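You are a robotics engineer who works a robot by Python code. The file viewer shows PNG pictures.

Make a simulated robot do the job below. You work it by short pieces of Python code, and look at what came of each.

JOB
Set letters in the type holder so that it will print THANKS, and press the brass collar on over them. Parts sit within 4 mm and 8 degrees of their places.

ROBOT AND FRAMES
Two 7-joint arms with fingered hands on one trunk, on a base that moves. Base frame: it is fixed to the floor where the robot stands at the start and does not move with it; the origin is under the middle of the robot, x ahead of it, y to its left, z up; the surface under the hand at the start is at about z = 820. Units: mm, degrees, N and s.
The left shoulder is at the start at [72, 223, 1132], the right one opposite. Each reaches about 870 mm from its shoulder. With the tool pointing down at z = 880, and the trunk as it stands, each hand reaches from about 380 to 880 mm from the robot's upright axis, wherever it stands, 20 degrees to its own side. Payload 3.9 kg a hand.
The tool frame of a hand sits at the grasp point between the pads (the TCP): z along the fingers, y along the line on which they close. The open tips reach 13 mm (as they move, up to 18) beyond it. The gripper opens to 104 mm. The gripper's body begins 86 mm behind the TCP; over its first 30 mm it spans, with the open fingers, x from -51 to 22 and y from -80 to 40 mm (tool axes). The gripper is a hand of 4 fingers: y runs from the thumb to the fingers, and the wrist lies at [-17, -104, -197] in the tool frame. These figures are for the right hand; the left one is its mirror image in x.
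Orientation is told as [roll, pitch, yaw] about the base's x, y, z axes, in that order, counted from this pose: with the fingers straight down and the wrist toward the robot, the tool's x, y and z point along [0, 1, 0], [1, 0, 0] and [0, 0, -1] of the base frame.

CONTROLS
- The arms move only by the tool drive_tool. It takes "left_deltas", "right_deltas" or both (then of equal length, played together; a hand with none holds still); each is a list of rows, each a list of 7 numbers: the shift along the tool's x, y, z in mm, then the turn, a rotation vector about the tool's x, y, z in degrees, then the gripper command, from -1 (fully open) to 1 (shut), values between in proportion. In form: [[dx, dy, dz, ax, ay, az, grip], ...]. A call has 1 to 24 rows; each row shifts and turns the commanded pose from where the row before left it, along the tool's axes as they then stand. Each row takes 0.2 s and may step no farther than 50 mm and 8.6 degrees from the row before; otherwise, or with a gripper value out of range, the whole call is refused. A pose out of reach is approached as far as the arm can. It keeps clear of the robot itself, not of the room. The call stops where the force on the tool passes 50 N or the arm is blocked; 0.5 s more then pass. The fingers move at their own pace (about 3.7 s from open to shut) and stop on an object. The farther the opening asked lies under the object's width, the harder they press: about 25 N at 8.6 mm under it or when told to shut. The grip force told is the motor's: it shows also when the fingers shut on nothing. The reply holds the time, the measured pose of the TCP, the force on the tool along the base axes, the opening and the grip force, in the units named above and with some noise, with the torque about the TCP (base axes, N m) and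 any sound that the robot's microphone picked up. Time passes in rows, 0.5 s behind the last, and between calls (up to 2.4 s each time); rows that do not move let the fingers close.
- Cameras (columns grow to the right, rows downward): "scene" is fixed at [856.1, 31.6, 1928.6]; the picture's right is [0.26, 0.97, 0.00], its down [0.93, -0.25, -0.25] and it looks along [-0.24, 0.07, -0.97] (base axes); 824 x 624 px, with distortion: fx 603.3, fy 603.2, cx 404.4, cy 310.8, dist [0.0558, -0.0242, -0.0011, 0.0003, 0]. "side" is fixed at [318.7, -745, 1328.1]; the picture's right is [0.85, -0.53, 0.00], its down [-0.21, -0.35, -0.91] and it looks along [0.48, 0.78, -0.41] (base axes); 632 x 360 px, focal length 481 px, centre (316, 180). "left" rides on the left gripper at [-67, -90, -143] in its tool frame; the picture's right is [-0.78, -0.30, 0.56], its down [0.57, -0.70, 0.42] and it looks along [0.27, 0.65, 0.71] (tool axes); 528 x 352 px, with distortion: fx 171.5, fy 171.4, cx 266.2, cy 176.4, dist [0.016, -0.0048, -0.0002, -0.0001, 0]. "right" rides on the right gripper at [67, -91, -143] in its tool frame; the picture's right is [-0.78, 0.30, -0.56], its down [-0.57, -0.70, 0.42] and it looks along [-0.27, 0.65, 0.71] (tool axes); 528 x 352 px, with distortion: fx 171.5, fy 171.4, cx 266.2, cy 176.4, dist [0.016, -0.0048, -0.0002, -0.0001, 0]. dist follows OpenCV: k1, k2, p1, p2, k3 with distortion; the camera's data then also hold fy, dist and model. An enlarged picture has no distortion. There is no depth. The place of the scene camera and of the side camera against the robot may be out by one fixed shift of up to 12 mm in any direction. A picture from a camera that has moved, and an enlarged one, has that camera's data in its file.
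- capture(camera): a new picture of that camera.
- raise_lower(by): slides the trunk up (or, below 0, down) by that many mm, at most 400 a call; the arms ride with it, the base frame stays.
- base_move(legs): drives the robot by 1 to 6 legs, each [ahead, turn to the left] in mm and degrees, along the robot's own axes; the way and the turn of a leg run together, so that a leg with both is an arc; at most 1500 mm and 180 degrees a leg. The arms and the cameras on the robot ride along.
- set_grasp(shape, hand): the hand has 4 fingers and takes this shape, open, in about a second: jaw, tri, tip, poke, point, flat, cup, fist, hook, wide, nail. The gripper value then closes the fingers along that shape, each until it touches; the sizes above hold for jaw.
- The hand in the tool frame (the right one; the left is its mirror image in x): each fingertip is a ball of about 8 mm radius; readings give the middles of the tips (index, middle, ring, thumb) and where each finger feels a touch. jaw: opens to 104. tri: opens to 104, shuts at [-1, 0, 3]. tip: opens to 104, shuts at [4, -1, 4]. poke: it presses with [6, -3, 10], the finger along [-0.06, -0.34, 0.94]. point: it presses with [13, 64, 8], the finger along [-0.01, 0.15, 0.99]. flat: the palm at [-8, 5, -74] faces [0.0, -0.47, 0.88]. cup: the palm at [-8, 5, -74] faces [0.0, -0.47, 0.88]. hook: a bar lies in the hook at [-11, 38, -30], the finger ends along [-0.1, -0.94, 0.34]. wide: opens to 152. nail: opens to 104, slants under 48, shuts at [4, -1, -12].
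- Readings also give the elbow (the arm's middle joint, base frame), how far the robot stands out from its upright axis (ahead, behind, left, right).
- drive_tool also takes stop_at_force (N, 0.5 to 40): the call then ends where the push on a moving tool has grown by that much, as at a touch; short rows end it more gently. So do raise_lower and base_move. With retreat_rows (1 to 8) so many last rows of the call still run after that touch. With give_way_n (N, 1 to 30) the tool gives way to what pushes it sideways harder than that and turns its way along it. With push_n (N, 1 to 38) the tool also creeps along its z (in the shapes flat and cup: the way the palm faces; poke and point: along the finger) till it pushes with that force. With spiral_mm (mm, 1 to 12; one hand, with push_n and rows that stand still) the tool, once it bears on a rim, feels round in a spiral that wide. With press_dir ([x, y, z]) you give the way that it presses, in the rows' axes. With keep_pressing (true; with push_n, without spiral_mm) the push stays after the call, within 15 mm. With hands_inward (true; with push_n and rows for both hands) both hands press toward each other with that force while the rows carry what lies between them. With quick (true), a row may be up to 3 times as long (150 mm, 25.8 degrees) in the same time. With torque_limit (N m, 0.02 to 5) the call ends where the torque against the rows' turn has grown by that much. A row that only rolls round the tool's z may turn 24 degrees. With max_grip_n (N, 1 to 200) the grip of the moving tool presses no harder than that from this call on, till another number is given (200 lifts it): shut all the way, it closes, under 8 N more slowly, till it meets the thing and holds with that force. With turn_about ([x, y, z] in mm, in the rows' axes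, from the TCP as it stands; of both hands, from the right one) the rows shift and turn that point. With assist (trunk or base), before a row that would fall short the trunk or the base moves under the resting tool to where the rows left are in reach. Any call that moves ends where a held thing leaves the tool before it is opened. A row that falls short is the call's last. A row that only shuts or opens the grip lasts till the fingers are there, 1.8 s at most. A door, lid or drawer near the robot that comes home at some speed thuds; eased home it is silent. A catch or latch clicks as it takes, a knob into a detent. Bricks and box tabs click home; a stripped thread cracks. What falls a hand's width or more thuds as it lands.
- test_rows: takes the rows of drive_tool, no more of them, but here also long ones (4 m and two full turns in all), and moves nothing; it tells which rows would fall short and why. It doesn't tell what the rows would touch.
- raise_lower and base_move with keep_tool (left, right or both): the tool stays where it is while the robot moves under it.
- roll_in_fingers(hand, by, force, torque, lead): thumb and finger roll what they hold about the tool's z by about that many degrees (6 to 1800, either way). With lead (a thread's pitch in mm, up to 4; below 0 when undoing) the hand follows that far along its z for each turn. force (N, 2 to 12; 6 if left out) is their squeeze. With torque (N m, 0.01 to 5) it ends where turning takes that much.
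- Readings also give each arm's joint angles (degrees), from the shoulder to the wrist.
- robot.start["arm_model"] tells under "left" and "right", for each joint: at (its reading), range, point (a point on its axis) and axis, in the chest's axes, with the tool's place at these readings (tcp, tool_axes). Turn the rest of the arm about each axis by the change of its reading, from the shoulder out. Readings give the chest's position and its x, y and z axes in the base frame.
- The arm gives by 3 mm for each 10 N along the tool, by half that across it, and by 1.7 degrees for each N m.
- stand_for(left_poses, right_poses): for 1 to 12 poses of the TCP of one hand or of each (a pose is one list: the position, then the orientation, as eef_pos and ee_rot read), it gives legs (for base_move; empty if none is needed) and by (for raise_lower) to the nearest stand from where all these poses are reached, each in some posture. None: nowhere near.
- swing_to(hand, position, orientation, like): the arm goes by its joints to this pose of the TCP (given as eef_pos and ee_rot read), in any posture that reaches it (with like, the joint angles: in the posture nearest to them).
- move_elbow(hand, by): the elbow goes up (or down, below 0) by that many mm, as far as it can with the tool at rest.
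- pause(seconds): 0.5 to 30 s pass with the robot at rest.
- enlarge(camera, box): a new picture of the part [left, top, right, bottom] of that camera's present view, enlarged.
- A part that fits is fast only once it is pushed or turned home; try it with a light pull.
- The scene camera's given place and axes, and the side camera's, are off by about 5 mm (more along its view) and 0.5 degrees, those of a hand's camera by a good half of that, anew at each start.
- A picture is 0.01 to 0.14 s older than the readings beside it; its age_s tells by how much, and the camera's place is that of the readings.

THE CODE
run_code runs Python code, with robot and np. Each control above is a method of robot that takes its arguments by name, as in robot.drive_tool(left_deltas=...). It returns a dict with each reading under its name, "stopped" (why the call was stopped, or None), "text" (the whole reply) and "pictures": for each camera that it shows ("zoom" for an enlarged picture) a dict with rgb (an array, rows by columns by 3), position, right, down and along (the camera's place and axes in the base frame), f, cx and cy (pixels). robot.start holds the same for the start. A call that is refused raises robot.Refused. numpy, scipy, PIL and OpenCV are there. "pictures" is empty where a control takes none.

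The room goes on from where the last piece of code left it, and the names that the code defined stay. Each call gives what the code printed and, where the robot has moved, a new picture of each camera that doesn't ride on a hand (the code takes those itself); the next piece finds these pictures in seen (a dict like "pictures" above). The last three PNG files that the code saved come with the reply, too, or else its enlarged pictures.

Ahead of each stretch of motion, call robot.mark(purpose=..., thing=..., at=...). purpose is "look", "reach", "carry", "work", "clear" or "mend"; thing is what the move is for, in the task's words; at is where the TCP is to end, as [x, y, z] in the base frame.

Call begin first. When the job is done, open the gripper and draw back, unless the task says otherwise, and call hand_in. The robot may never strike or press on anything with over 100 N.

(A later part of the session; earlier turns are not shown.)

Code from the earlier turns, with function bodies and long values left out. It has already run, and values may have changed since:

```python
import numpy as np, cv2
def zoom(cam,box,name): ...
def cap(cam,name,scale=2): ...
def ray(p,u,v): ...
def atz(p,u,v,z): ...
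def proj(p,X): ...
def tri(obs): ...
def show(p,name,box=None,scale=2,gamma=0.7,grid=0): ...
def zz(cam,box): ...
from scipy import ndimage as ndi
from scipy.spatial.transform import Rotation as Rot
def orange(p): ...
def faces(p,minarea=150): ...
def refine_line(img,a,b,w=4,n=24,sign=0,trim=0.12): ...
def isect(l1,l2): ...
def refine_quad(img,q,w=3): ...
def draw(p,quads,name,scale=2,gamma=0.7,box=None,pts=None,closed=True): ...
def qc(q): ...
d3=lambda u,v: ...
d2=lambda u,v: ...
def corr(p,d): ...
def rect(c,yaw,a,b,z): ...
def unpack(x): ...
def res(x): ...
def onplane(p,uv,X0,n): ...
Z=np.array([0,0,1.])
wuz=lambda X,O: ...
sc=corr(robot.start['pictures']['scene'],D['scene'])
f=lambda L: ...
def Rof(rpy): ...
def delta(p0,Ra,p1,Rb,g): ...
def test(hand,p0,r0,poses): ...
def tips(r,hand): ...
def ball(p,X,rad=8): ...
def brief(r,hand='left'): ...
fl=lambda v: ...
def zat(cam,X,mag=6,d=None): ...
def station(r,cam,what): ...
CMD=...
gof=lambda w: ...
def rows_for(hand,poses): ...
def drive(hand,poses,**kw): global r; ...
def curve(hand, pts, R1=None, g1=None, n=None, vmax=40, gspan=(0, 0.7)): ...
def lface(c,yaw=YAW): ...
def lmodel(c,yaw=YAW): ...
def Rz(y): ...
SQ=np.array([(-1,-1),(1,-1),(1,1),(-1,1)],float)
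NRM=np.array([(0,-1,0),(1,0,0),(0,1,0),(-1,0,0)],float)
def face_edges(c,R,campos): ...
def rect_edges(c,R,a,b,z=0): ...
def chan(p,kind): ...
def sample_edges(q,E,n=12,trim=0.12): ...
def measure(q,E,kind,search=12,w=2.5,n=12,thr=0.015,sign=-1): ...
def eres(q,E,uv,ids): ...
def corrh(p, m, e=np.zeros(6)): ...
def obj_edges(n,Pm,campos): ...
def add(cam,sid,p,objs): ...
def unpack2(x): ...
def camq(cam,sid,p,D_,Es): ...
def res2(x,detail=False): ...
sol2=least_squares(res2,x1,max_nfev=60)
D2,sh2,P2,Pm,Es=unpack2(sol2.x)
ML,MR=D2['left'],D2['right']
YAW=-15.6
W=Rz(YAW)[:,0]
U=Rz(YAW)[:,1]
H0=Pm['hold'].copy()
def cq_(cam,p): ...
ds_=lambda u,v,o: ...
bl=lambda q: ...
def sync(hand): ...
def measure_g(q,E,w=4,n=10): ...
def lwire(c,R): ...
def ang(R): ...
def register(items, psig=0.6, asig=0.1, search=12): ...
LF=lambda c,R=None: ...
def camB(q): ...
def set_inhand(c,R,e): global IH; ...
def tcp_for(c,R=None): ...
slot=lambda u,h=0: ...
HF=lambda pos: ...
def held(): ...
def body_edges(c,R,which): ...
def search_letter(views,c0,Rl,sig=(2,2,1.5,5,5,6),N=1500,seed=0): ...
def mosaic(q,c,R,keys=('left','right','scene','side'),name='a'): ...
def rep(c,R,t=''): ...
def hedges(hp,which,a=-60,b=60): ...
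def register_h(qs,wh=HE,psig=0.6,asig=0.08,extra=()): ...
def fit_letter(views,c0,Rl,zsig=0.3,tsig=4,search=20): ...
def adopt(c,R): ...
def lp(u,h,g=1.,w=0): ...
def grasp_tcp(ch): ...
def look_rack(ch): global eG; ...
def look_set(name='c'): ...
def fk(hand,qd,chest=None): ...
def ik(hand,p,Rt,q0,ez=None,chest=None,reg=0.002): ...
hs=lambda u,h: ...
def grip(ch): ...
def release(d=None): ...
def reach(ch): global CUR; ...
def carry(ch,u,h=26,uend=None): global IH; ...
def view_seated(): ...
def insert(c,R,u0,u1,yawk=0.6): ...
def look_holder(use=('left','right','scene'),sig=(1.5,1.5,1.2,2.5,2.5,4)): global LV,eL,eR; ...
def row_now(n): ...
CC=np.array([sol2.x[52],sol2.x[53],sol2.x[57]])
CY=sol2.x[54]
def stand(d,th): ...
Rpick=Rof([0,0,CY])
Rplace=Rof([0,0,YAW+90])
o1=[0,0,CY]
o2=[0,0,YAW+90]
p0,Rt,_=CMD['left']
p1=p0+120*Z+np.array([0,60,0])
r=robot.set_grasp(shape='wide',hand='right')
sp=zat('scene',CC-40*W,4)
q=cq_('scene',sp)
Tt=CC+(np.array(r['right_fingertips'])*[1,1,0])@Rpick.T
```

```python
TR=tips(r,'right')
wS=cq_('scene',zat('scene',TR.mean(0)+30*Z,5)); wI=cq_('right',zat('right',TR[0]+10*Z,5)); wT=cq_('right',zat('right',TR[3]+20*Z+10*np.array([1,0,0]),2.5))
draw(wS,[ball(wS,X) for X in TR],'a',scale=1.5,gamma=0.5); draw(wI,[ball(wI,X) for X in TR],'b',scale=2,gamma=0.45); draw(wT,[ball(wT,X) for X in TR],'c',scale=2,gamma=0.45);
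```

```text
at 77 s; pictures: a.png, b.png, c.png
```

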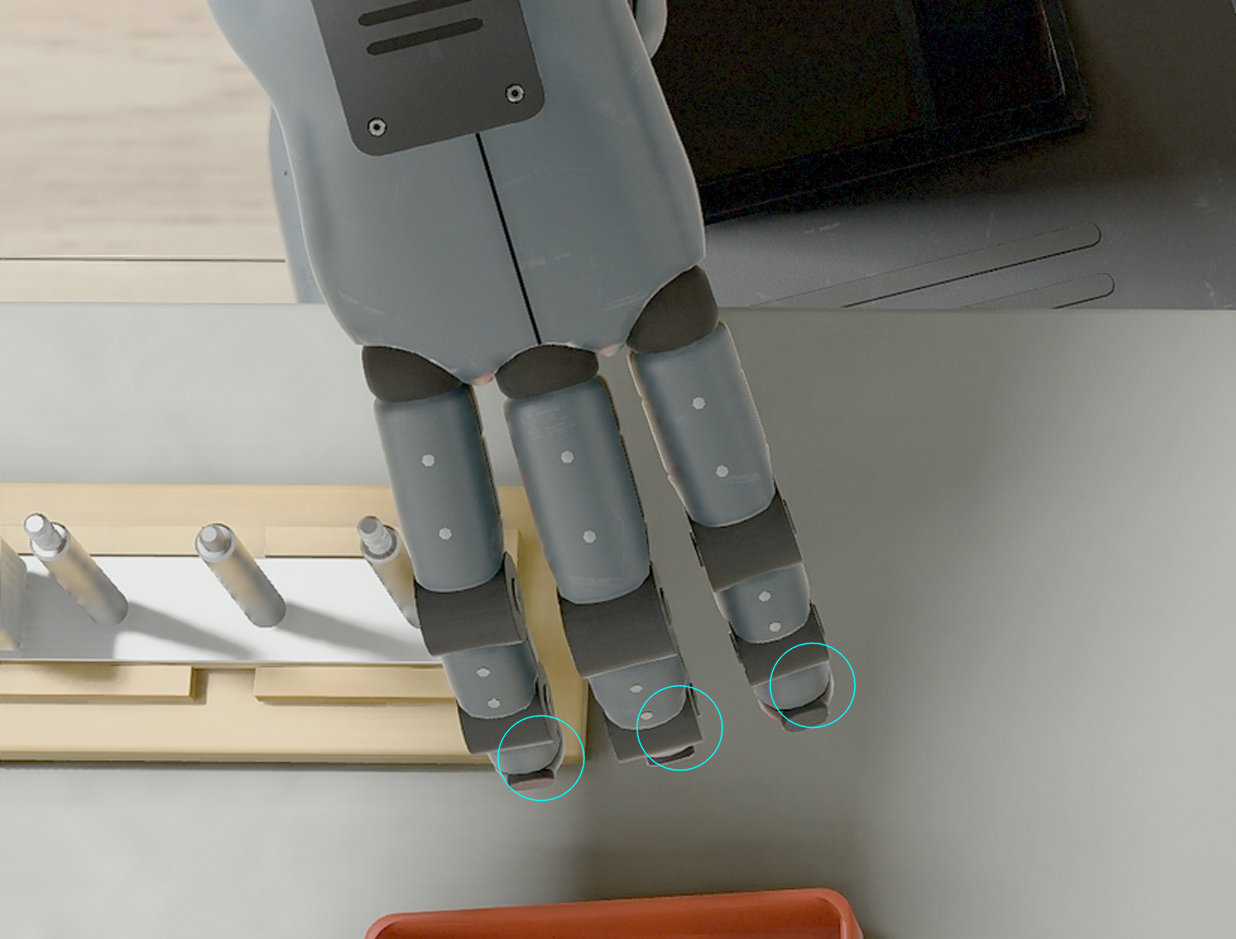

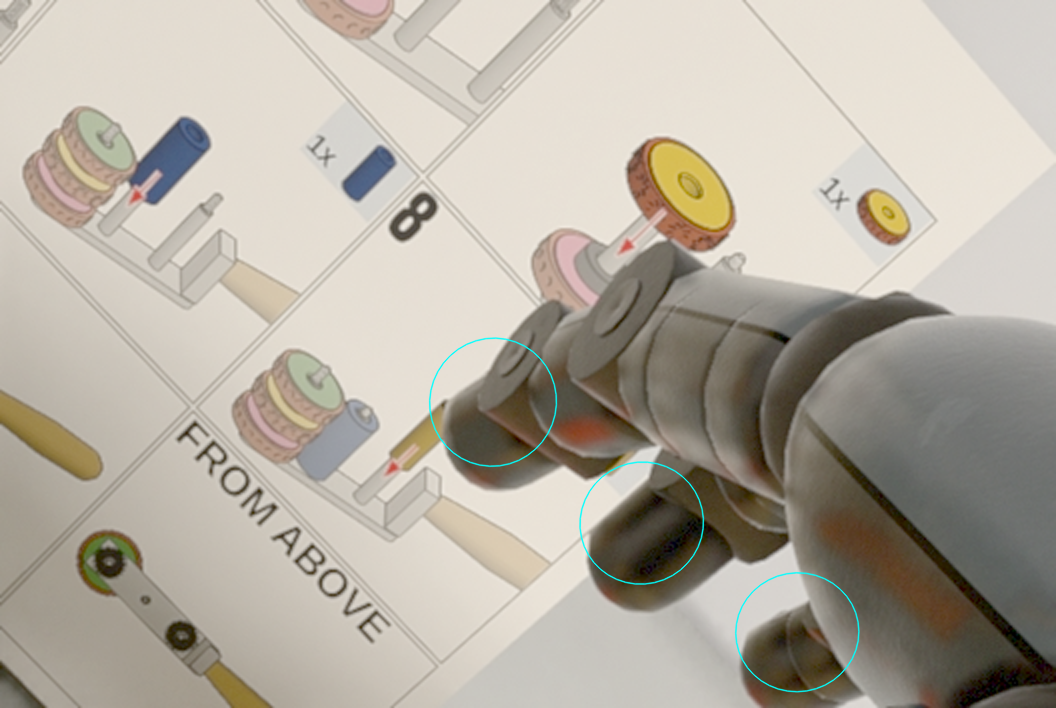

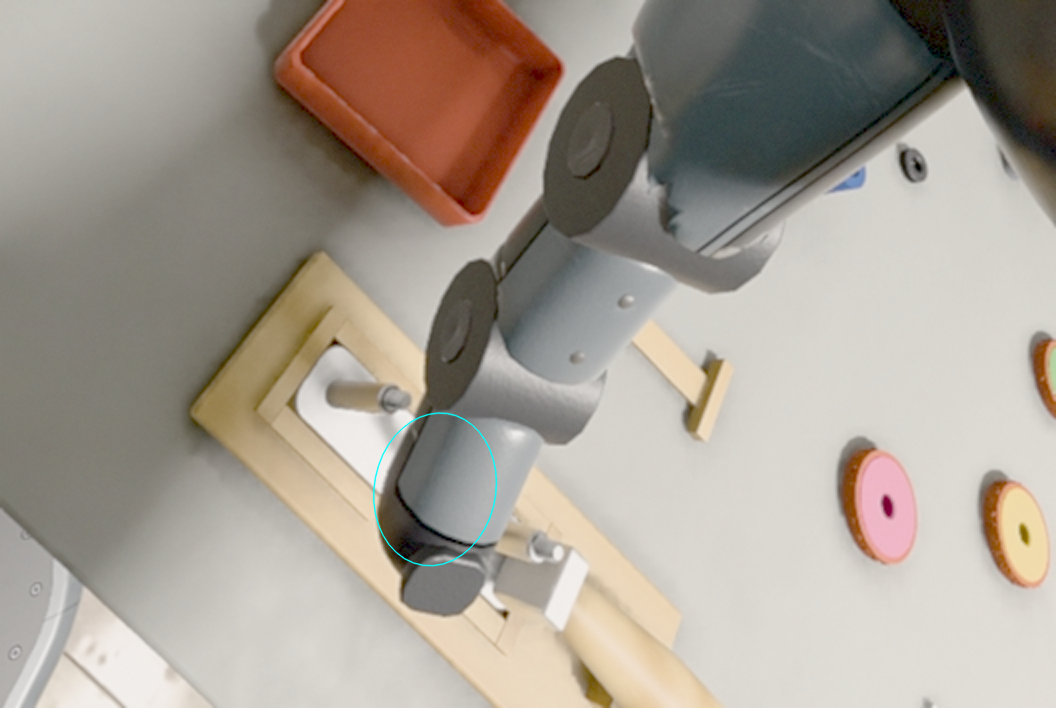

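```python
Rr=Rof(r['right_ee_rot']); pr=np.array(r['right_eef_pos'])
def tl(q,uv,x): return Rr.T@(onplane(q,d2(*uv),pr+Rr@[x,0,0],Rr[:,0])-pr)
print('thumb',tl(wT,(588,138),11),tl(wT,(452,330),9),tl(wT,(448,510),-1.5))
print('index',tl(wI,(618,305),21),tl(wI,(514,355),22),tl(wI,(500,432),14))
```

```text
thumb [ 11.   -44.78 -43.82] [  9.   -67.36 -20.06] [ -1.5  -84.95 -14.91]
index [ 21.    60.91 -47.24] [ 22.    69.62 -28.19] [ 14.    76.01 -13.63]
at 77 s; pictures: none, as the robot has not moved
```

```python
Rpick=Rof([0,0,CY+90]); Rplace=Rof([0,0,YAW])
cardpts=np.array([a*(1-s)+b*s for a,b in [(atz(sc,318,404,822)*(1-t)+atz(sc,551,397,822)*t,P2['k1']*(1-t)+P2['k0']*t) for t in np.linspace(0,1,20)] for s in np.linspace(0,1,15)])
HPTS=np.array([[12,70,10],[-45,70,8],[0,-69,10],[22,40,-86],[-51,40,-86],[85,-91,-143],[67,-91,-165],[-17,-104,-197]],float)
def clearance(q,ch=None):
    p,Rq,pts=fk('right',q,ch); X=np.vstack([p+HPTS@Rq.T]); dh=np.linalg.norm(X[:,None]-cardpts[None],axis=2).min()
    A=np.array([pts[3]*(1-s)+pts[5]*s for s in np.linspace(0,1,8)]); da=np.linalg.norm(A[:,None]-cardpts[None],axis=2).min()-55
    return p,Rq,dh,da,X[:,2].min(),(X@W).max()
q0=np.array(r['right_joint angles'])
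for end,ez in [(CC+80*Z,1040),(CC+80*Z,1130),(CC+110*Z-80*W-20*U,1040)]:
    q1,e,el=ik('right',end,Rpick,[42,51,-27,75,89,-74,-50],ez); print(q1.round(0),e,el)
    for a in np.linspace(0,1,11):
        p,Rq,dh,da,zm,wm=clearance(q0+(q1-q0)*a); d=end-pr; s=np.clip((p-pr)@d/(d@d),0,1)
        print('  ',p.round(0),'z axis',Rq[:,2].round(2),'card',round(dh),round(da),'low',round(zm),'w',round(wm),'off line',round(np.linalg.norm(p-pr-s*d)))
```

```text
[ 45.  53. -22.  78.  89. -82. -45.] 1.6944920680836832e-05 [ 429.74 -419.77 1040.  ]
   [ 501.  -26. 1092.] z axis [ 0. -0. -1.] card 240 379 low 1082 w 569 off line 1
   [ 444.   42. 1115.] z axis [-0.39  0.33 -0.86] card 303 371 low 1066 w 503 off line 91
   [ 411.   94. 1201.] z axis [-0.67  0.61 -0.43] card 378 359 low 1124 w 467 off line 184
   [ 439.  110. 1324.] z axis [-0.66  0.74  0.16] card 412 343 low 1245 w 538 off line 275
   [ 538.   77. 1435.] z axis [-0.33  0.66  0.67] card 384 319 low 1332 w 642 off line 360
   [ 685.   -3. 1482.] z axis [0.19 0.4  0.9 ] card 308 287 low 1352 w 747 off line 432
   [ 833. -108. 1438.] z axis [0.69 0.06 0.72] card 233 250 low 1291 w 849 off line 467
   [ 932. -207. 1312.] z axis [ 0.95 -0.21  0.22] card 181 214 low 1199 w 967 off line 410
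   [ 954. -275. 1149.] z axis [ 0.87 -0.31 -0.38] card 116 193 low 1120 w 1024 off line 282
   [ 902. -301. 1002.] z axis [ 0.5  -0.21 -0.84] card 105 194 low 990 w 1004 off line 133
   [ 806. -297.  910.] z axis [ 0. -0. -1.] card 126 215 low 900 w 913 off line 0
[ 62.  69. -56.  78. 114. -65. -49.] 5.933597537879116e-05 [ 427.07 -445.55 1129.95]
   [ 501.  -26. 1092.] z axis [ 0. -0. -1.] card 240 379 low 1082 w 569 off line 1
   [ 441.   27. 1102.] z axis [-0.43  0.26 -0.87] card 298 373 low 1054 w 504 off line 81
   [ 408.   77. 1173.] z axis [-0.7   0.54 -0.46] card 367 361 low 1096 w 474 off line 160
   [ 439.  108. 1280.] z axis [-0.68  0.73  0.09] card 389 339 low 1198 w 548 off line 238
   [ 544.   99. 1377.] z axis [-0.32  0.76  0.57] card 346 304 low 1284 w 654 off line 313
   [ 696.   43. 1415.] z axis [0.23 0.6  0.77] card 264 259 low 1320 w 759 off line 384
   [ 845.  -51. 1372.] z axis [0.74 0.29 0.6 ] card 185 213 low 1256 w 857 off line 423
   [ 939. -156. 1258.] z axis [ 0.99 -0.02  0.14] card 136 180 low 1167 w 972 off line 374
   [ 955. -242. 1112.] z axis [ 0.88 -0.2  -0.42] card 75 169 low 1096 w 1007 off line 257
   [ 899. -289.  984.] z axis [ 0.5  -0.19 -0.85] card 99 183 low 969 w 993 off line 119
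   [ 806. -297.  910.] z axis [ 0. -0. -1.] card 126 215 low 900 w 913 off line 0
[ 30.  64. -12. 102.  94. -82. -35.] 8.147701225549721e-05 [ 361.45 -467.7  1040.  ]
   [ 501.  -26. 1092.] z axis [ 0. -0. -1.] card 240 379 low 1082 w 569 off line 1
   [ 434.   35. 1108.] z axis [-0.4   0.33 -0.85] card 307 375 low 1059 w 496 off line 91
   [ 390.   80. 1189.] z axis [-0.68  0.6  -0.42] card 387 368 low 1111 w 455 off line 180
   [ 406.   92. 1307.] z axis [-0.67  0.72  0.17] card 427 358 low 1227 w 517 off line 262
   [ 492.   60. 1414.] z axis [-0.34  0.66  0.68] card 385 339 low 1313 w 611 off line 333
   [ 627.  -11. 1461.] z axis [0.2  0.43 0.88] card 312 312 low 1335 w 703 off line 390
   [ 765. -104. 1421.] z axis [0.71 0.13 0.69] card 237 277 low 1273 w 793 off line 422
   [ 858. -193. 1307.] z axis [ 0.98 -0.11  0.19] card 196 248 low 1190 w 900 off line 379
   [ 877. -256. 1157.] z axis [ 0.89 -0.2  -0.41] card 106 232 low 1124 w 940 off line 267
   [ 823. -287. 1023.] z axis [ 0.51 -0.14 -0.85] card 98 232 low 1007 w 923 off line 130
   [ 723. -295.  940.] z axis [-0. -0. -1.] card 111 247 low 930 w 833 off line 0
at 77 s; pictures: none, as the robot has not moved
```

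```python
B0=np.array([*r['chest position'][:2],0.])
def tofr(p,yaw,ch,th):
    b=np.array([*ch[0][:2],0.]); return (B0+Rz(-th)@(np.array(p,float)-b),[0,0,yaw-th])
WU=lambda w,u,z:w*W+u*U+z*Z
print(CC@W,CC@U,H0@W,H0@U)
pl=np.array(r['left_eef_pos'])
for d,th in [(0,-50),(0,-60),(50,-45),(80,-40)]:
    ch=stand(d,th); print('stand',d,th,ch[0])
    for nm,p,Rr_,q0 in [('pick',CC,Rpick,[91,5,-88,88,65,-104,141]),('place',H0+5*Z,Rplace,[-30,70,30,130,55,-55,0])]:
        for ez in (950,1050,1130,1200):
            q,e,el=ik('left',p,Rr_,q0,ez,ch); print('  ',nm,q.round(0),round(e,1),el.round(0))
    seq=[tofr(pl,2,stand(d*k/3,th*k/3),th*k/3) for k in(1,2,3)]
    way=[(WU(560,300,960),15),(WU(640,30,940),40),(CC+70*Z,CY+90),(CC,CY+90),(CC+70*Z,CY+90),(WU(640,30,930),40),(WU(560,300,930),10),(H0+40*Z,YAW),(H0,YAW)]
    seq+=[tofr(p,y,ch,th) for p,y in way]
    print(test('left',r['left_eef_pos'],r['left_ee_rot'],seq).split('\n')[0])
```

```text
855.9149397496619 -69.50584904279893 482.8601627531346 515.0839999214943
stand 0 -50 [ 155.9   -0.3 1130.5]
   pick [  62.   37.  -61.   63.   52. -115.  145.] 0.5 [ 627.  -53. 1052.]
   pick [  63.   37.  -61.   63.   53. -115.  145.] 0.0 [ 627.  -54. 1052.]
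   pick [  80.   43.  -93.   66.   82. -101.  152.] 0.0 [ 638.  -64. 1130.]
   pick [ 100.   34. -131.   64.  113.  -83.  150.] 0.0 [ 601. -113. 1200.]
   place [-52.  -2.  80. 135.  74. -82. -25.] 0.0 [209. 263. 950.]
   place [-66.   1.  72. 135.  79. -70. -22.] 0.0 [ 181.  290. 1007.]
   place [-66.   1.  72. 135.  79. -70. -22.] 0.1 [ 181.  290. 1007.]
   place [-66.   1.  72. 135.  79. -70. -22.] 0.2 [ 181.  290. 1007.]
left hand would fall short: row 4, 5, 6, 7, 8, 9, 10, 11 (row 4: joint 4, 6 at its end (1 is at the shoulder); short by 216.0 mm and 8.0 degrees; another posture of the arm reaches the last pose; with assist the robot looks for a place from which the rows are in reach)
stand 0 -60 [ 155.9   -0.3 1130.5]
   pick [  54.   57.  -59.   79.   60. -115.  152.] 0.5 [ 660.  -44. 1065.]
   pick [  54.   57.  -59.   79.   61. -115.  152.] 0.1 [ 660.  -44. 1066.]
   pick [  71.   62.  -85.   80.   78. -104.  157.] 0.0 [ 667.  -56. 1130.]
   pick [  93.   58. -119.   80.   98.  -88.  158.] 0.0 [ 648.  -92. 1200.]
   place [-52.  -8.  91. 129.  77. -84. -30.] 0.0 [227. 230. 950.]
   place [-66.  -8.  80. 129.  83. -73. -29.] 0.0 [ 198.  253. 1003.]
   place [-66.  -8.  80. 129.  83. -73. -29.] 0.1 [ 198.  253. 1003.]
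   place [-66.  -8.  80. 129.  83. -73. -29.] 0.1 [ 198.  253. 1003.]
left hand would fall short: row 4, 5, 6, 7, 8, 9, 10, 11 (row 4: joint 4, 6 at its end (1 is at the shoulder); short by 189.0 mm and 8.0 degrees; another posture of the arm reaches the last pose; with assist the robot looks for a place from which the rows are in reach)
stand 50 -45 [ 200.92  -18.95 1130.5 ]
   pick [  67.   38.  -71.   74.   63. -115.  155.] 0.5 [ 676.  -41. 1071.]
   pick [  68.   38.  -71.   74.   64. -115.  155.] 0.1 [ 676.  -41. 1071.]
   pick [  81.   41.  -91.   75.   81. -104.  159.] 0.0 [ 681.  -53. 1130.]
   pick [  99.   36. -119.   75.  104.  -88.  159.] 0.0 [ 656.  -90. 1200.]
   place [-53.  -4.  80. 138.  77. -84. -29.] 0.0 [222. 238. 950.]
   place [-66.  -1.  72. 138.  82. -72. -27.] 0.0 [ 193.  262. 1005.]
   place [-66.  -1.  72. 138.  82. -72. -27.] 0.1 [ 194.  262. 1005.]
   place [-66.  -1.  72. 138.  82. -72. -27.] 0.2 [ 194.  262. 1005.]
left hand would fall short: row 4, 5, 6, 7, 8, 9, 10, 11 (row 4: joint 4 at its end (1 is at the shoulder); short by 237.0 mm and 9.0 degrees; another posture of the arm reaches the last pose; with assist the robot looks for a place from which the rows are in reach)
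stand 80 -40 [ 229.56  -27.11 1130.5 ]
   pick [  71.   32.  -75.   75.   66. -115.  159.] 0.5 [ 694.  -38. 1076.]
   pick [  71.   32.  -75.   75.   67. -115.  159.] 0.1 [ 694.  -39. 1077.]
   pick [  83.   34.  -92.   76.   82. -105.  162.] 0.0 [ 697.  -50. 1130.]
   pick [ 100.   30. -117.   76.  104.  -89.  161.] 0.0 [ 671.  -86. 1200.]
   place [-53.  -4.  78. 141.  78. -84. -30.] 0.0 [228. 230. 950.]
   place [-66.  -1.  71. 141.  83. -73. -29.] 0.0 [ 198.  252. 1004.]
   place [-66.  -1.  71. 141.  83. -73. -29.] 0.1 [ 198.  253. 1004.]
   place [-66.  -1.  71. 141.  83. -73. -29.] 0.2 [ 198.  253. 1004.]
left hand would fall short: row 4, 5, 6, 7, 8, 9, 10, 11 (row 4: joint 4, 6 at its end (1 is at the shoulder); short by 252.0 mm and 9.0 degrees; another posture of the arm reaches the last pose; with assist the robot looks for a place from which the rows are in reach)
at 77 s; pictures: scene, side
```

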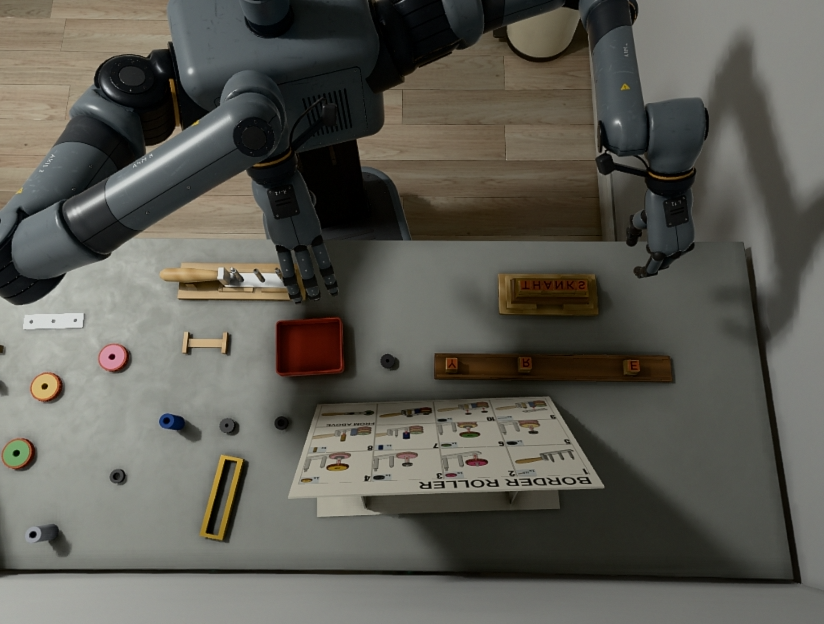

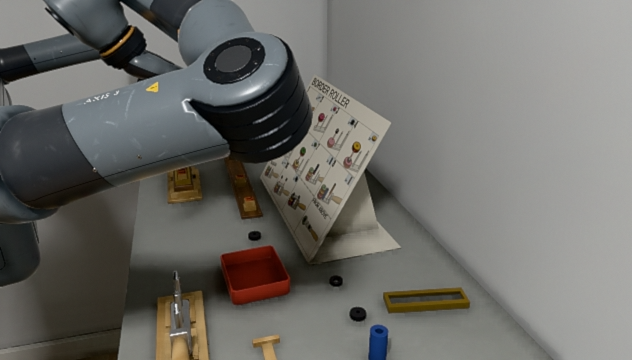

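```python
end=WU(680,-160,975); q1,e,el=ik('right',end,Rpick,[30,64,-12,102,94,-82,-35],1060); print(end,q1.round(0),e,el)
robot.mark(purpose='reach',thing='brass collar',at=fl(CC))
r=robot.set_grasp(shape='jaw',hand='right')
try:
    r=robot.swing_to(hand='right',position=fl(end),orientation=[0.,0.,float(CY+90)],like=fl(q1)); print(r['text'])
except robot.Refused as ex: print('refused',ex)
```

```text
[ 611.92 -336.97  975.  ] [  0.  74.  18. 120. 106. -83. -35.] 0.00013660200623746269 [ 253.78 -504.14 1059.99]
clock: 83.9
left_eef_pos: [616.5, 476.0, 998.3]
left_ee_rot: [-0.7, -1.1, 1.9]
left_contact_force: [-0.2, -0.5, -0.5]
left_wrist_torque: [0.0, 0.0, -0.02]
left_width: 35.6
left_finger_force: 0.0
left_shape: tip
left_fingertips: [[-8.2, 25.1, 3.8], [10.8, -4.1, -46.4], [30.5, -7.4, -54.2], [0.2, -26.0, 3.2]]
left_joint angles: [-35.7, 79.8, 44.0, 123.8, 78.3, -65.3, 21.6]
left_elbow: [168.1, 509.5, 1113.3]
right_eef_pos: [611.3, -337.2, 974.9]
right_ee_rot: [-0.2, 0.0, 64.2]
right_contact_force: [-0.6, -0.2, -0.1]
right_wrist_torque: [0.01, -0.01, 0.06]
right_width: 96.4
right_finger_force: 0.2
right_shape: jaw
right_fingertips: [[12.0, 59.8, 3.0], [-9.8, 60.1, 4.4], [-34.8, 59.8, 1.2], [0.0, -59.8, 1.1]]
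right_joint angles: [0.3, 72.9, 18.4, 120.4, 105.5, -84.1, -34.5]
right_elbow: [253.4, -503.9, 1053.2]
trunk travel left (down, up): [-583.0, 357.0]
robot x, y, heading: [155.4, 0.1, -0.1]
stands out: [526.0, 235.0, 569.0, 575.0]
chest position: [155.7, -0.4, 1130.1]
chest axes: [[1.0, -0.0014, 0.0001], [0.0014, 1.0, 0.0], [-0.0001, 0.0, 1.0]]
at 84 s; pictures: scene, side
```

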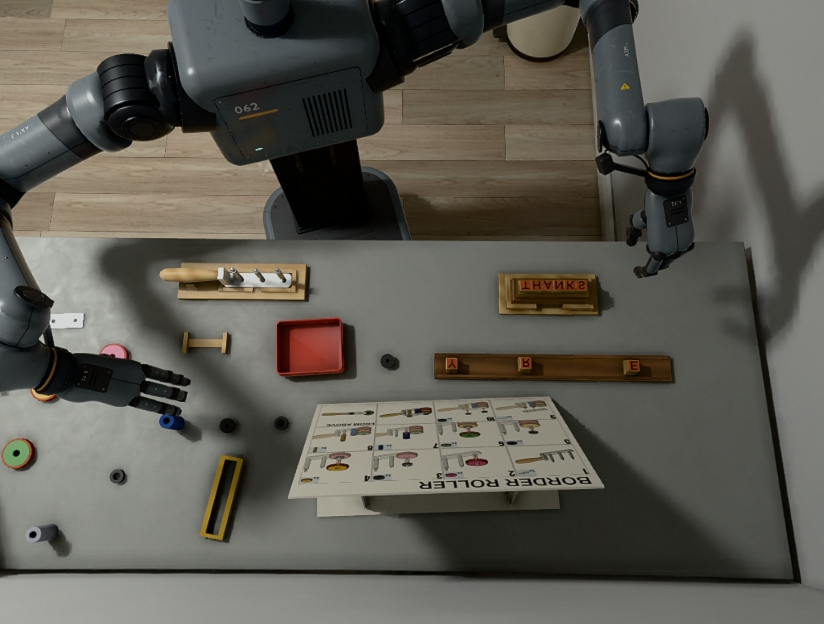

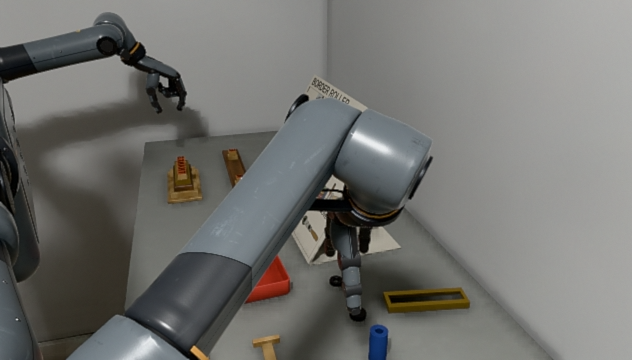

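```python
sideRef=cq_('side',zat('side',H0)); sceneRef=cq_('scene',zat('scene',H0))
o1=[0,0,CY+90]
for d,th,mid,my in [(50,20,[620,-70,925],15),(70,22,[620,-70,925],15),(60,25,[610,-50,925],0)]:
    ch=stand(d,th); mw=np.array([*ch[0][:2],0])+Rz(th)@(np.array(mid)-B0); print(d,th,'mid after the turn (w,u)',mw@W,mw@U,'before',mid@W,mid@U)
    seq=[(CC+60*Z,o1),(CC,o1),(CC+70*Z,o1),(WU(700,-40,925),[0,0,45]),(mid,[0,0,my])]+[tofr(p,y,ch,th) for p,y in [(H0+55*Z-80*U,-5),(H0+40*Z,YAW),(H0,YAW),(H0-10*Z+8*U,YAW-8),(H0-10*Z+8*U,YAW+8)]]
    print(test('right',r['right_eef_pos'],r['right_ee_rot'],seq).split('\n')[0])
sync('right'); CMD['right'][2]=-1.
RC=Rof([0,-1.0,CY+90]); tg=np.array([*CC[:2],832.3])-Rpick@np.array([-3,-0.5,0]); print(tg)
robot.mark(purpose='reach',thing='brass collar',at=fl(tg))
drive('right',curve('right',[tg+120*Z,tg+20*Z],RC,gof(58),vmax=36,gspan=(0,0.4)))
cS=cq_('side',zat('side',CC+15*Z,4)); cR=corrh(zat('right',CC,2.5),MR); cC=cq_('scene',zat('scene',CC,5)); TR=tips(r,'right')
ov=lambda q:[ball(q,X) for X in TR]+[proj(q,rect(CC,CY,135.3,39.7,CC[2]))]
draw(cS,ov(cS),'a',scale=2,gamma=0.6); draw(cR,ov(cR),'b',scale=2,gamma=0.6); draw(cC,ov(cC),'c',scale=1.2,gamma=0.6);
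```

```text
50 20 mid after the turn (w,u) 612.8690602979368 276.4704687871557 before 615.9851788576167 99.30890910562867
every row is in reach
70 22 mid after the turn (w,u) 622.5077229074919 300.58227956971194 before 615.9851788576167 99.30890910562867
every row is in reach
60 25 mid after the turn (w,u) 579.709307597347 327.3033998813346 before 600.9751567773347 115.88296223542916
every row is in reach
[ 803.21 -295.36  832.3 ]
t 90.0 stopped: None {'eef_pos': [801.3, -294.9, 851.2], 'ee_rot': [0.3, -1.1, 64.5], 'contact_force': [-0.6, 0.0, 0.1], 'wrist_torque': [0.0, 0.01, -0.02], 'width': 57.6, 'finger_force': 0.1, 'shape': 'jaw', 'fingertips': [[10.2, 36.8, 3.6], [-11.0, 37.2, 4.0], [-32.3, 37.1, -0.7], [-0.2, -37.2, 2.8]], 'joint angles': [40.6, 50.8, -22.9, 77.0, 87.8, -77.0, -48.9], 'elbow': [420.6, -416.1, 1016.3]}
    {"right joints allow a turn about the tool's z of": [150.0, -50.0]}
   meas-cmd [-1.91  0.46 -1.1 ]
at 90 s; pictures: scene, side, a.png, b.png, c.png
```

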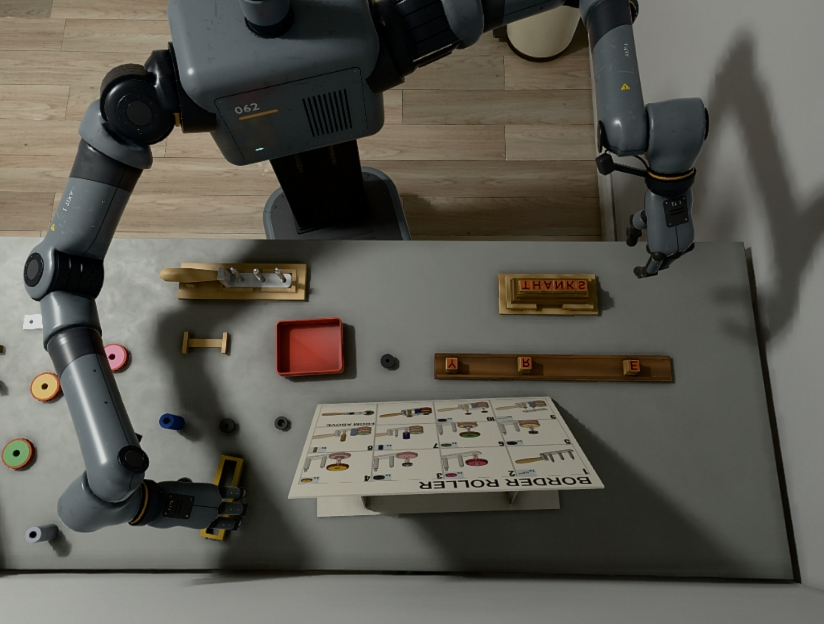

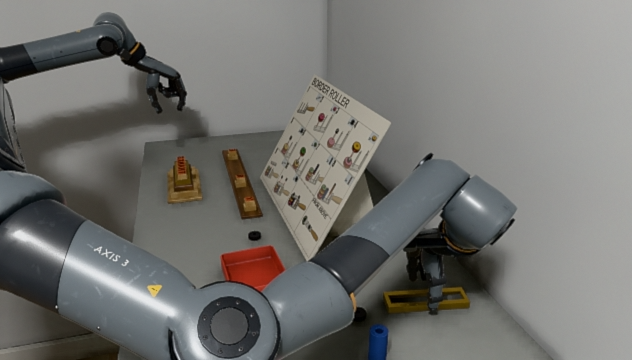

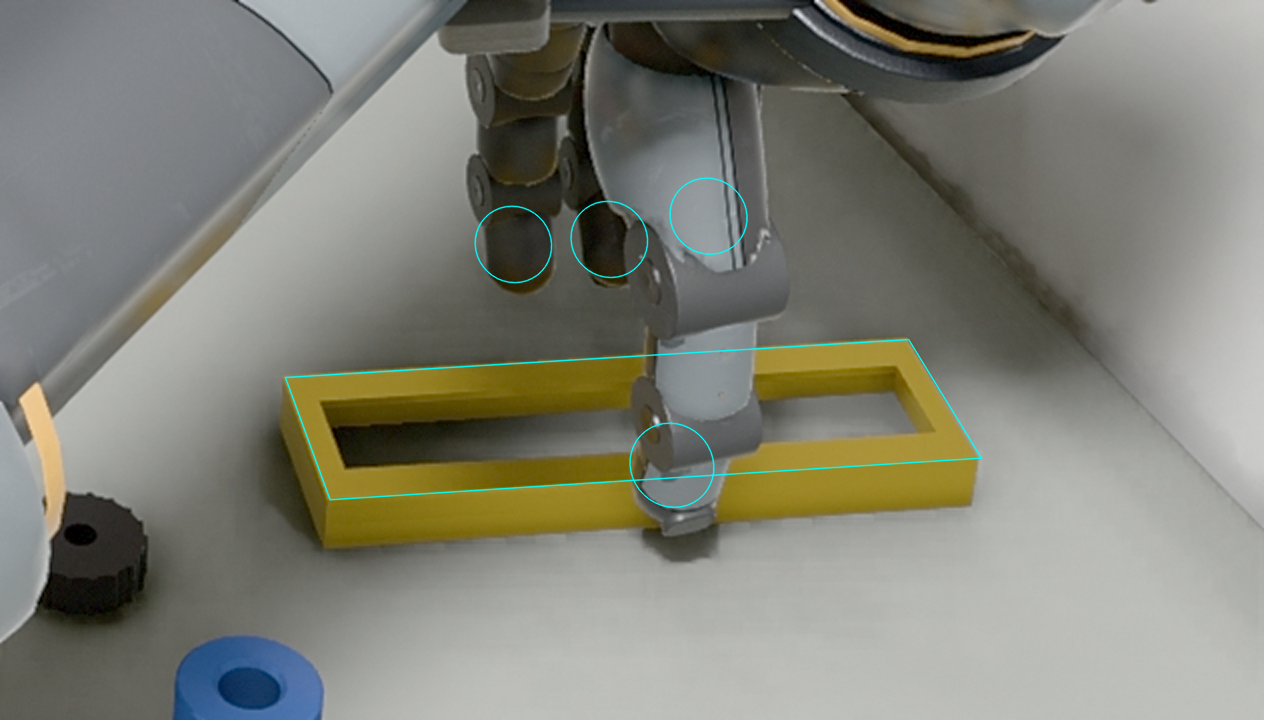

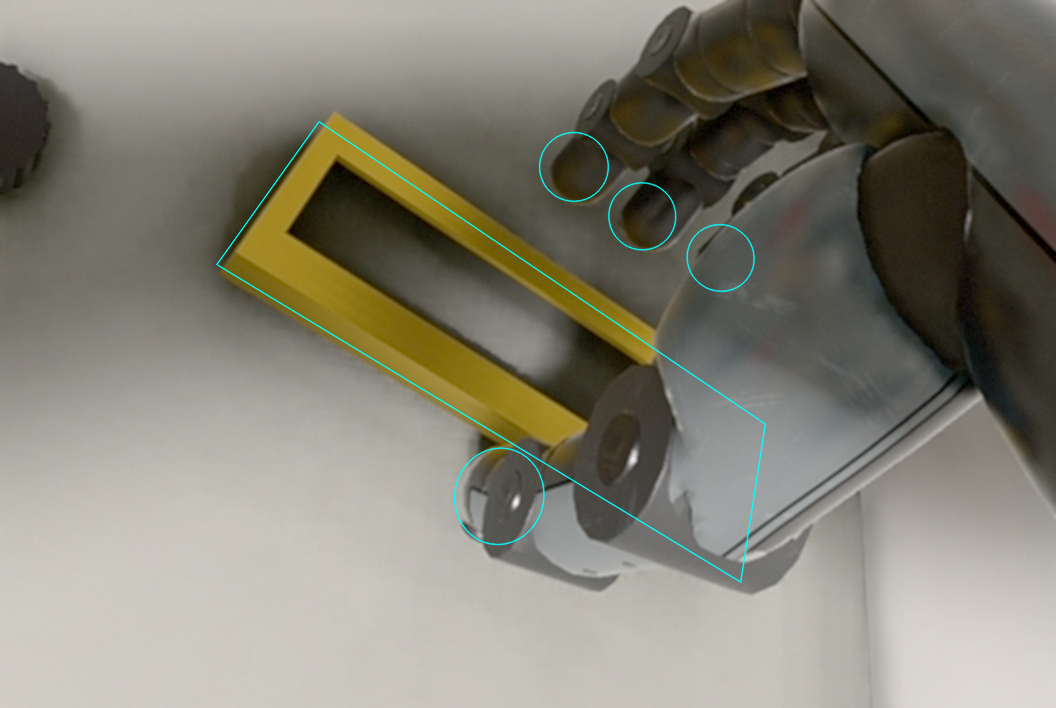

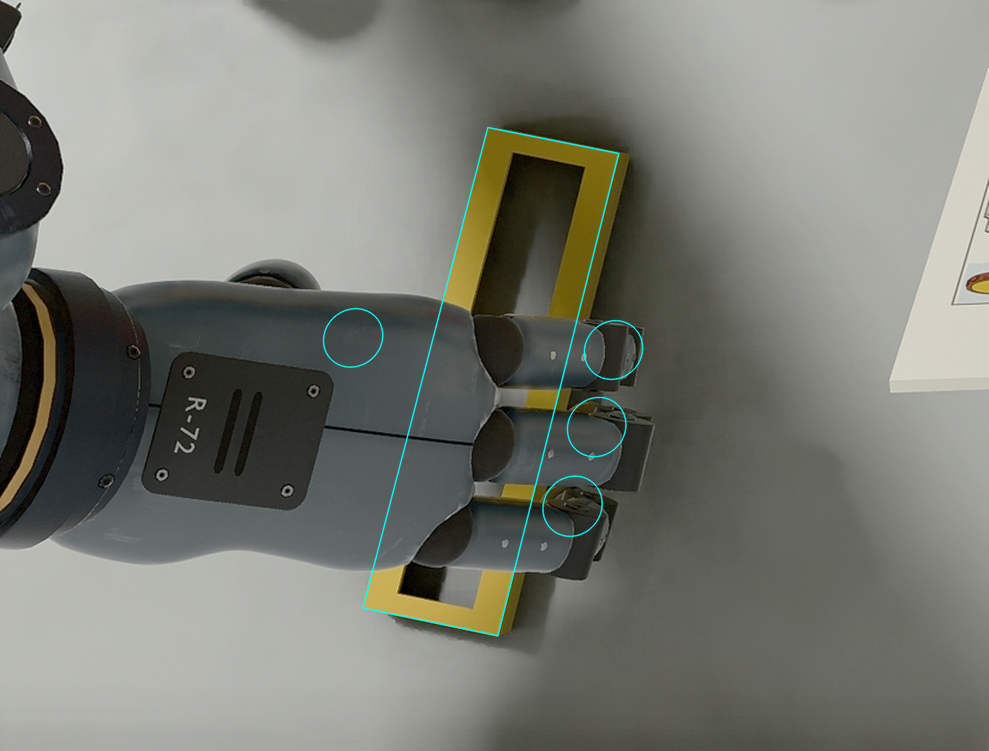

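```python
sync('right'); p0=CMD['right'][0]; t2=tg+1.2*Rpick[:,1]+1.0*Rpick[:,0]
ps=[(np.array([*t2[:2],z]),RC,gof(g)) for z,g in [(847,54),(842.5,50),(838.5,50),(836.5,50),(835.2,50),(834,50),(833,50),(832,50)]]
robot.mark(purpose='reach',thing='brass collar',at=fl([*t2[:2],834]))
drive('right',ps,stop_at_force=2.5)
cS=cq_('side',zat('side',CC,4)); cR=corrh(zat('right',CC,3),MR); show(cS,'a',scale=2,gamma=0.6); show(cR,'b',scale=2,gamma=0.6);
```

```text
t 91.8 stopped: None {'eef_pos': [806.1, -292.3, 833.6], 'ee_rot': [-0.2, -1.2, 64.0], 'contact_force': [-0.4, -1.3, 1.4], 'wrist_torque': [0.04, 0.01, 0.01], 'width': 49.9, 'finger_force': 0.0, 'shape': 'jaw', 'fingertips': [[9.8, 33.5, 4.1], [-11.9, 33.6, 3.0], [-32.1, 33.3, 0.4], [0.2, -33.0, 3.1]], 'joint angles': [39.9, 49.6, -23.6, 75.7, 86.6, -75.0, -50.0], 'elbow': [420.4, -410.0, 1013.4]}
    {"right joints allow a turn about the tool's z of": [200.0, -40.0]}
   meas-cmd [3.27 1.55 1.6 ]
at 92 s; pictures: scene, side, a.png, b.png
```

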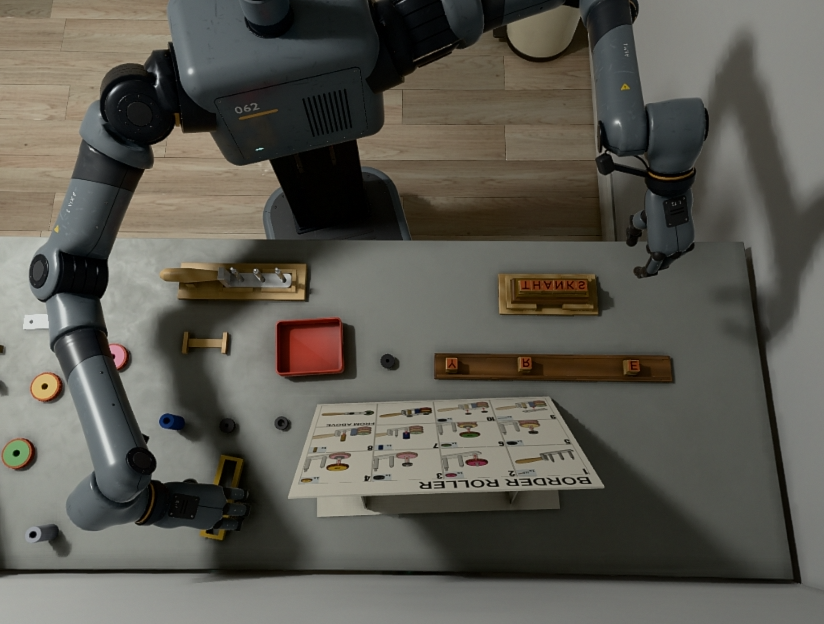

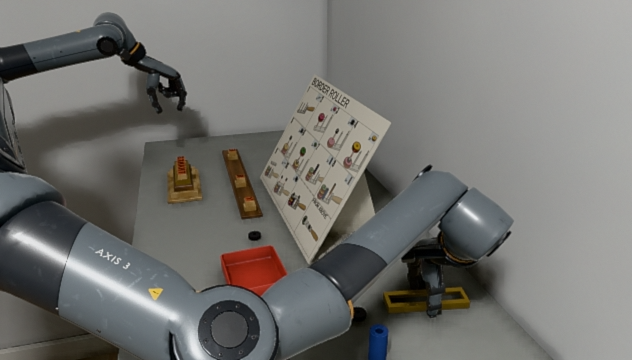

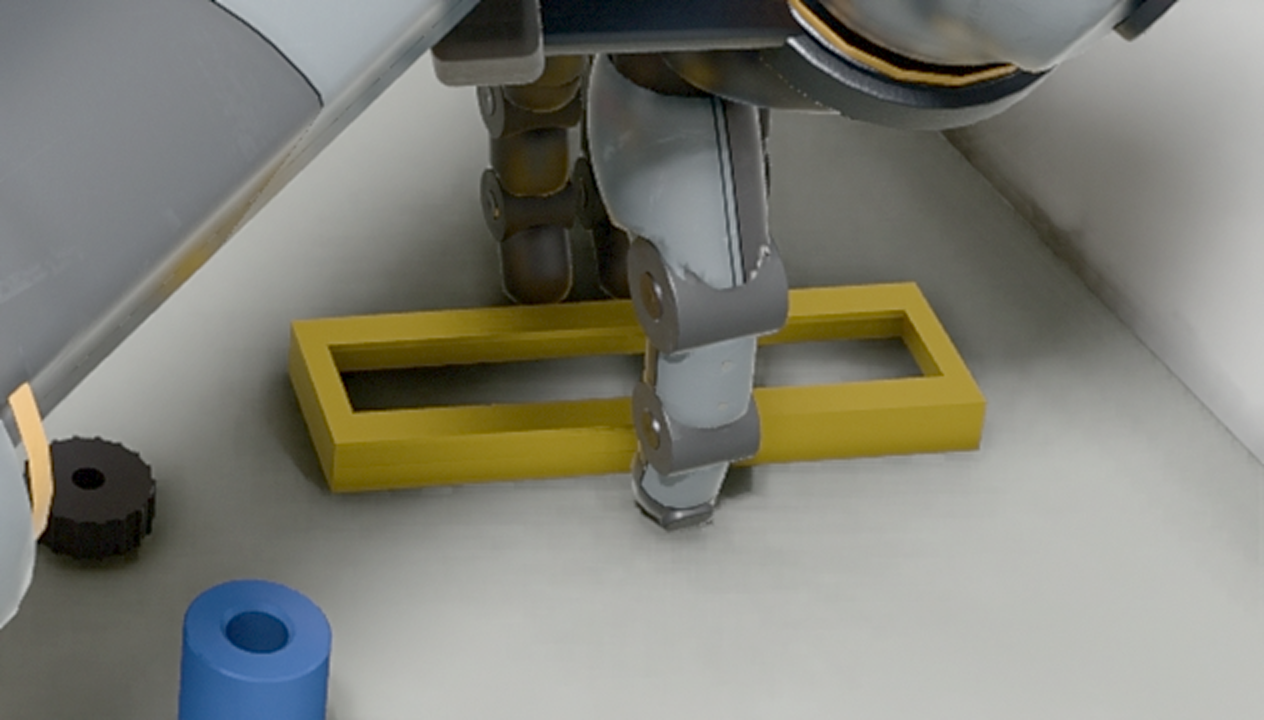

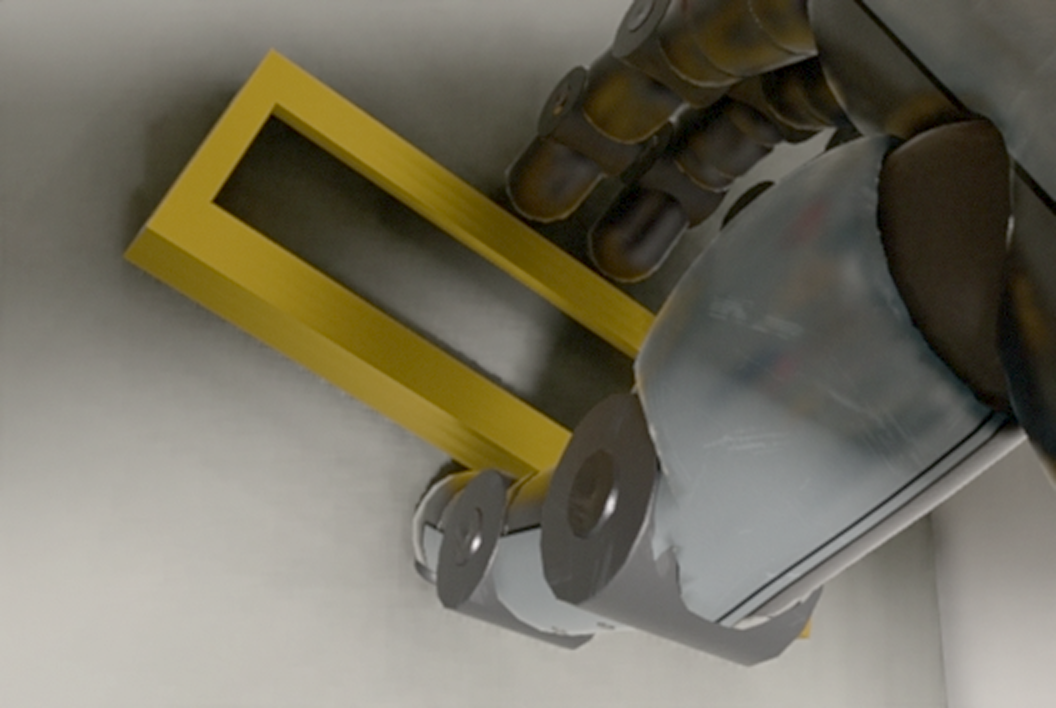

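```python
CW,CL,CH=39.7,135.3,12.0
def collar_edges(c,R,campos):
    C=R.T@(campos-c); hw=np.array([CW/2,CL/2]); hi=np.array([11.15,62.0]); E=[]
    face=[C@NRM[i]>np.abs(NRM[i][:2])@hw for i in range(4)]
    for i in range(4):
        z=-CH if face[i] else 0; E.append([[*(SQ[i]*hw),z],[*(SQ[(i+1)%4]*hw),z]])
        if face[i]!=face[i-1]: E.append([[*(SQ[i]*hw),0],[*(SQ[i]*hw),-CH]])
        if C@NRM[i]>np.abs(NRM[i][:2])@hi: E.append([[*(SQ[i]*hi),0],[*(SQ[(i+1)%4]*hi),0]])
    return np.array(E,float)
def search_edges(views,c0,R0_,sig,N=1200,seed=0,step=2.0):
    # views: (picture, edges in the object's own axes)
    rng=np.random.default_rng(seed); sig=np.array(sig,float); prep=[]
    for q,E in views:
        pts=[];ts=[]
        for A,B in E:
            L=np.linalg.norm(B-A); n=max(5,int(L/step)); ss=np.linspace(.04,.96,n); pts+=list(A+ss[:,None]*(B-A)); ts+=[(B-A)/L]*n
        prep.append((q,np.array(pts),np.array(ts)))
    def maps(bl):
        out=[]
        for q,_,_ in prep:
            s=max(0.8,bl*q['f']/((c0-q['position'])@q['along']))
            out.append([(ndi.gaussian_filter(a,s,order=(0,1))*s*2.5,ndi.gaussian_filter(a,s,order=(1,0))*s*2.5) for a in [np.log(q['rgb'][...,k].astype(float)+10) for k in range(3)]])
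        return out
    def score(X,mp):
        Rs=R0_@Rot.from_rotvec(np.radians(X[:,3:])).as_matrix(); tot=-0.25*((X/sig)**2).sum(1)
        for (q,pts,ts),m in zip(prep,mp):
            A=c0+X[:,None,:3]+np.einsum('nij,kj->nki',Rs,pts); B=A+np.einsum('nij,kj->nki',Rs,ts)
            a=proj(q,A.reshape(-1,3)); t=proj(q,B.reshape(-1,3))-a; t/=np.linalg.norm(t,axis=1)[:,None]
            g=[ndi.map_coordinates(gx,[a[:,1],a[:,0]],order=1)*t[:,1]-ndi.map_coordinates(gy,[a[:,1],a[:,0]],order=1)*t[:,0] for gx,gy in m]
            tot=tot+np.tanh(np.sqrt(sum(x*x for x in g))/0.9).reshape(len(X),-1).sum(1)
        return tot
    mu=np.zeros(6); C=np.diag(sig**2)
    for bl,its in((1.2,4),(0.6,5),(0.2,7)):
        mp=maps(bl); C=C*2 if bl<1.2 else C
        for _ in range(its):
            X=rng.multivariate_normal(mu,C,N); s=score(X,mp); el=X[np.argsort(-s)[:N//12]]; C=(el-mu).T@(el-mu)/len(el); mu=el.mean(0)
    return c0+mu[:3],R0_@Rot.from_rotvec(np.radians(mu[3:])).as_matrix()
def fit_collar(qs,c0,Rc,sig=(2.5,2.5,2,2,2,2),**k): return search_edges([(q,collar_edges(c0,Rc,q['position'])) for q in qs],c0,Rc,sig,**k)
def draw_collar(q,c,R,name,**k): return draw(q,[proj(q,c+e@R.T) for e in collar_edges(c,R,q['position'])],name,closed=False,**k)
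RC0=Rz(CY+90)
cc,Rcc=fit_collar([cR],CC,RC0,sig=(2.5,2.5,2,0.2,0.2,0.3)); eR_=CC-cc; print('hand true - read',eR_,np.degrees(Rot.from_matrix(RC0.T@Rcc).as_rotvec()))
print('collar top centre in tool',Rof(r['right_ee_rot']).T@(cc-r['right_eef_pos'])); draw_collar(cR,cc,Rcc,'b',scale=2,gamma=0.6);
```

```text
hand true - read [-1.89 -0.69 -1.54] [ 0.13 -0.08  0.04]
collar top centre in tool [-3.14 -3.1   1.68]
at 92 s; pictures: b.png
```

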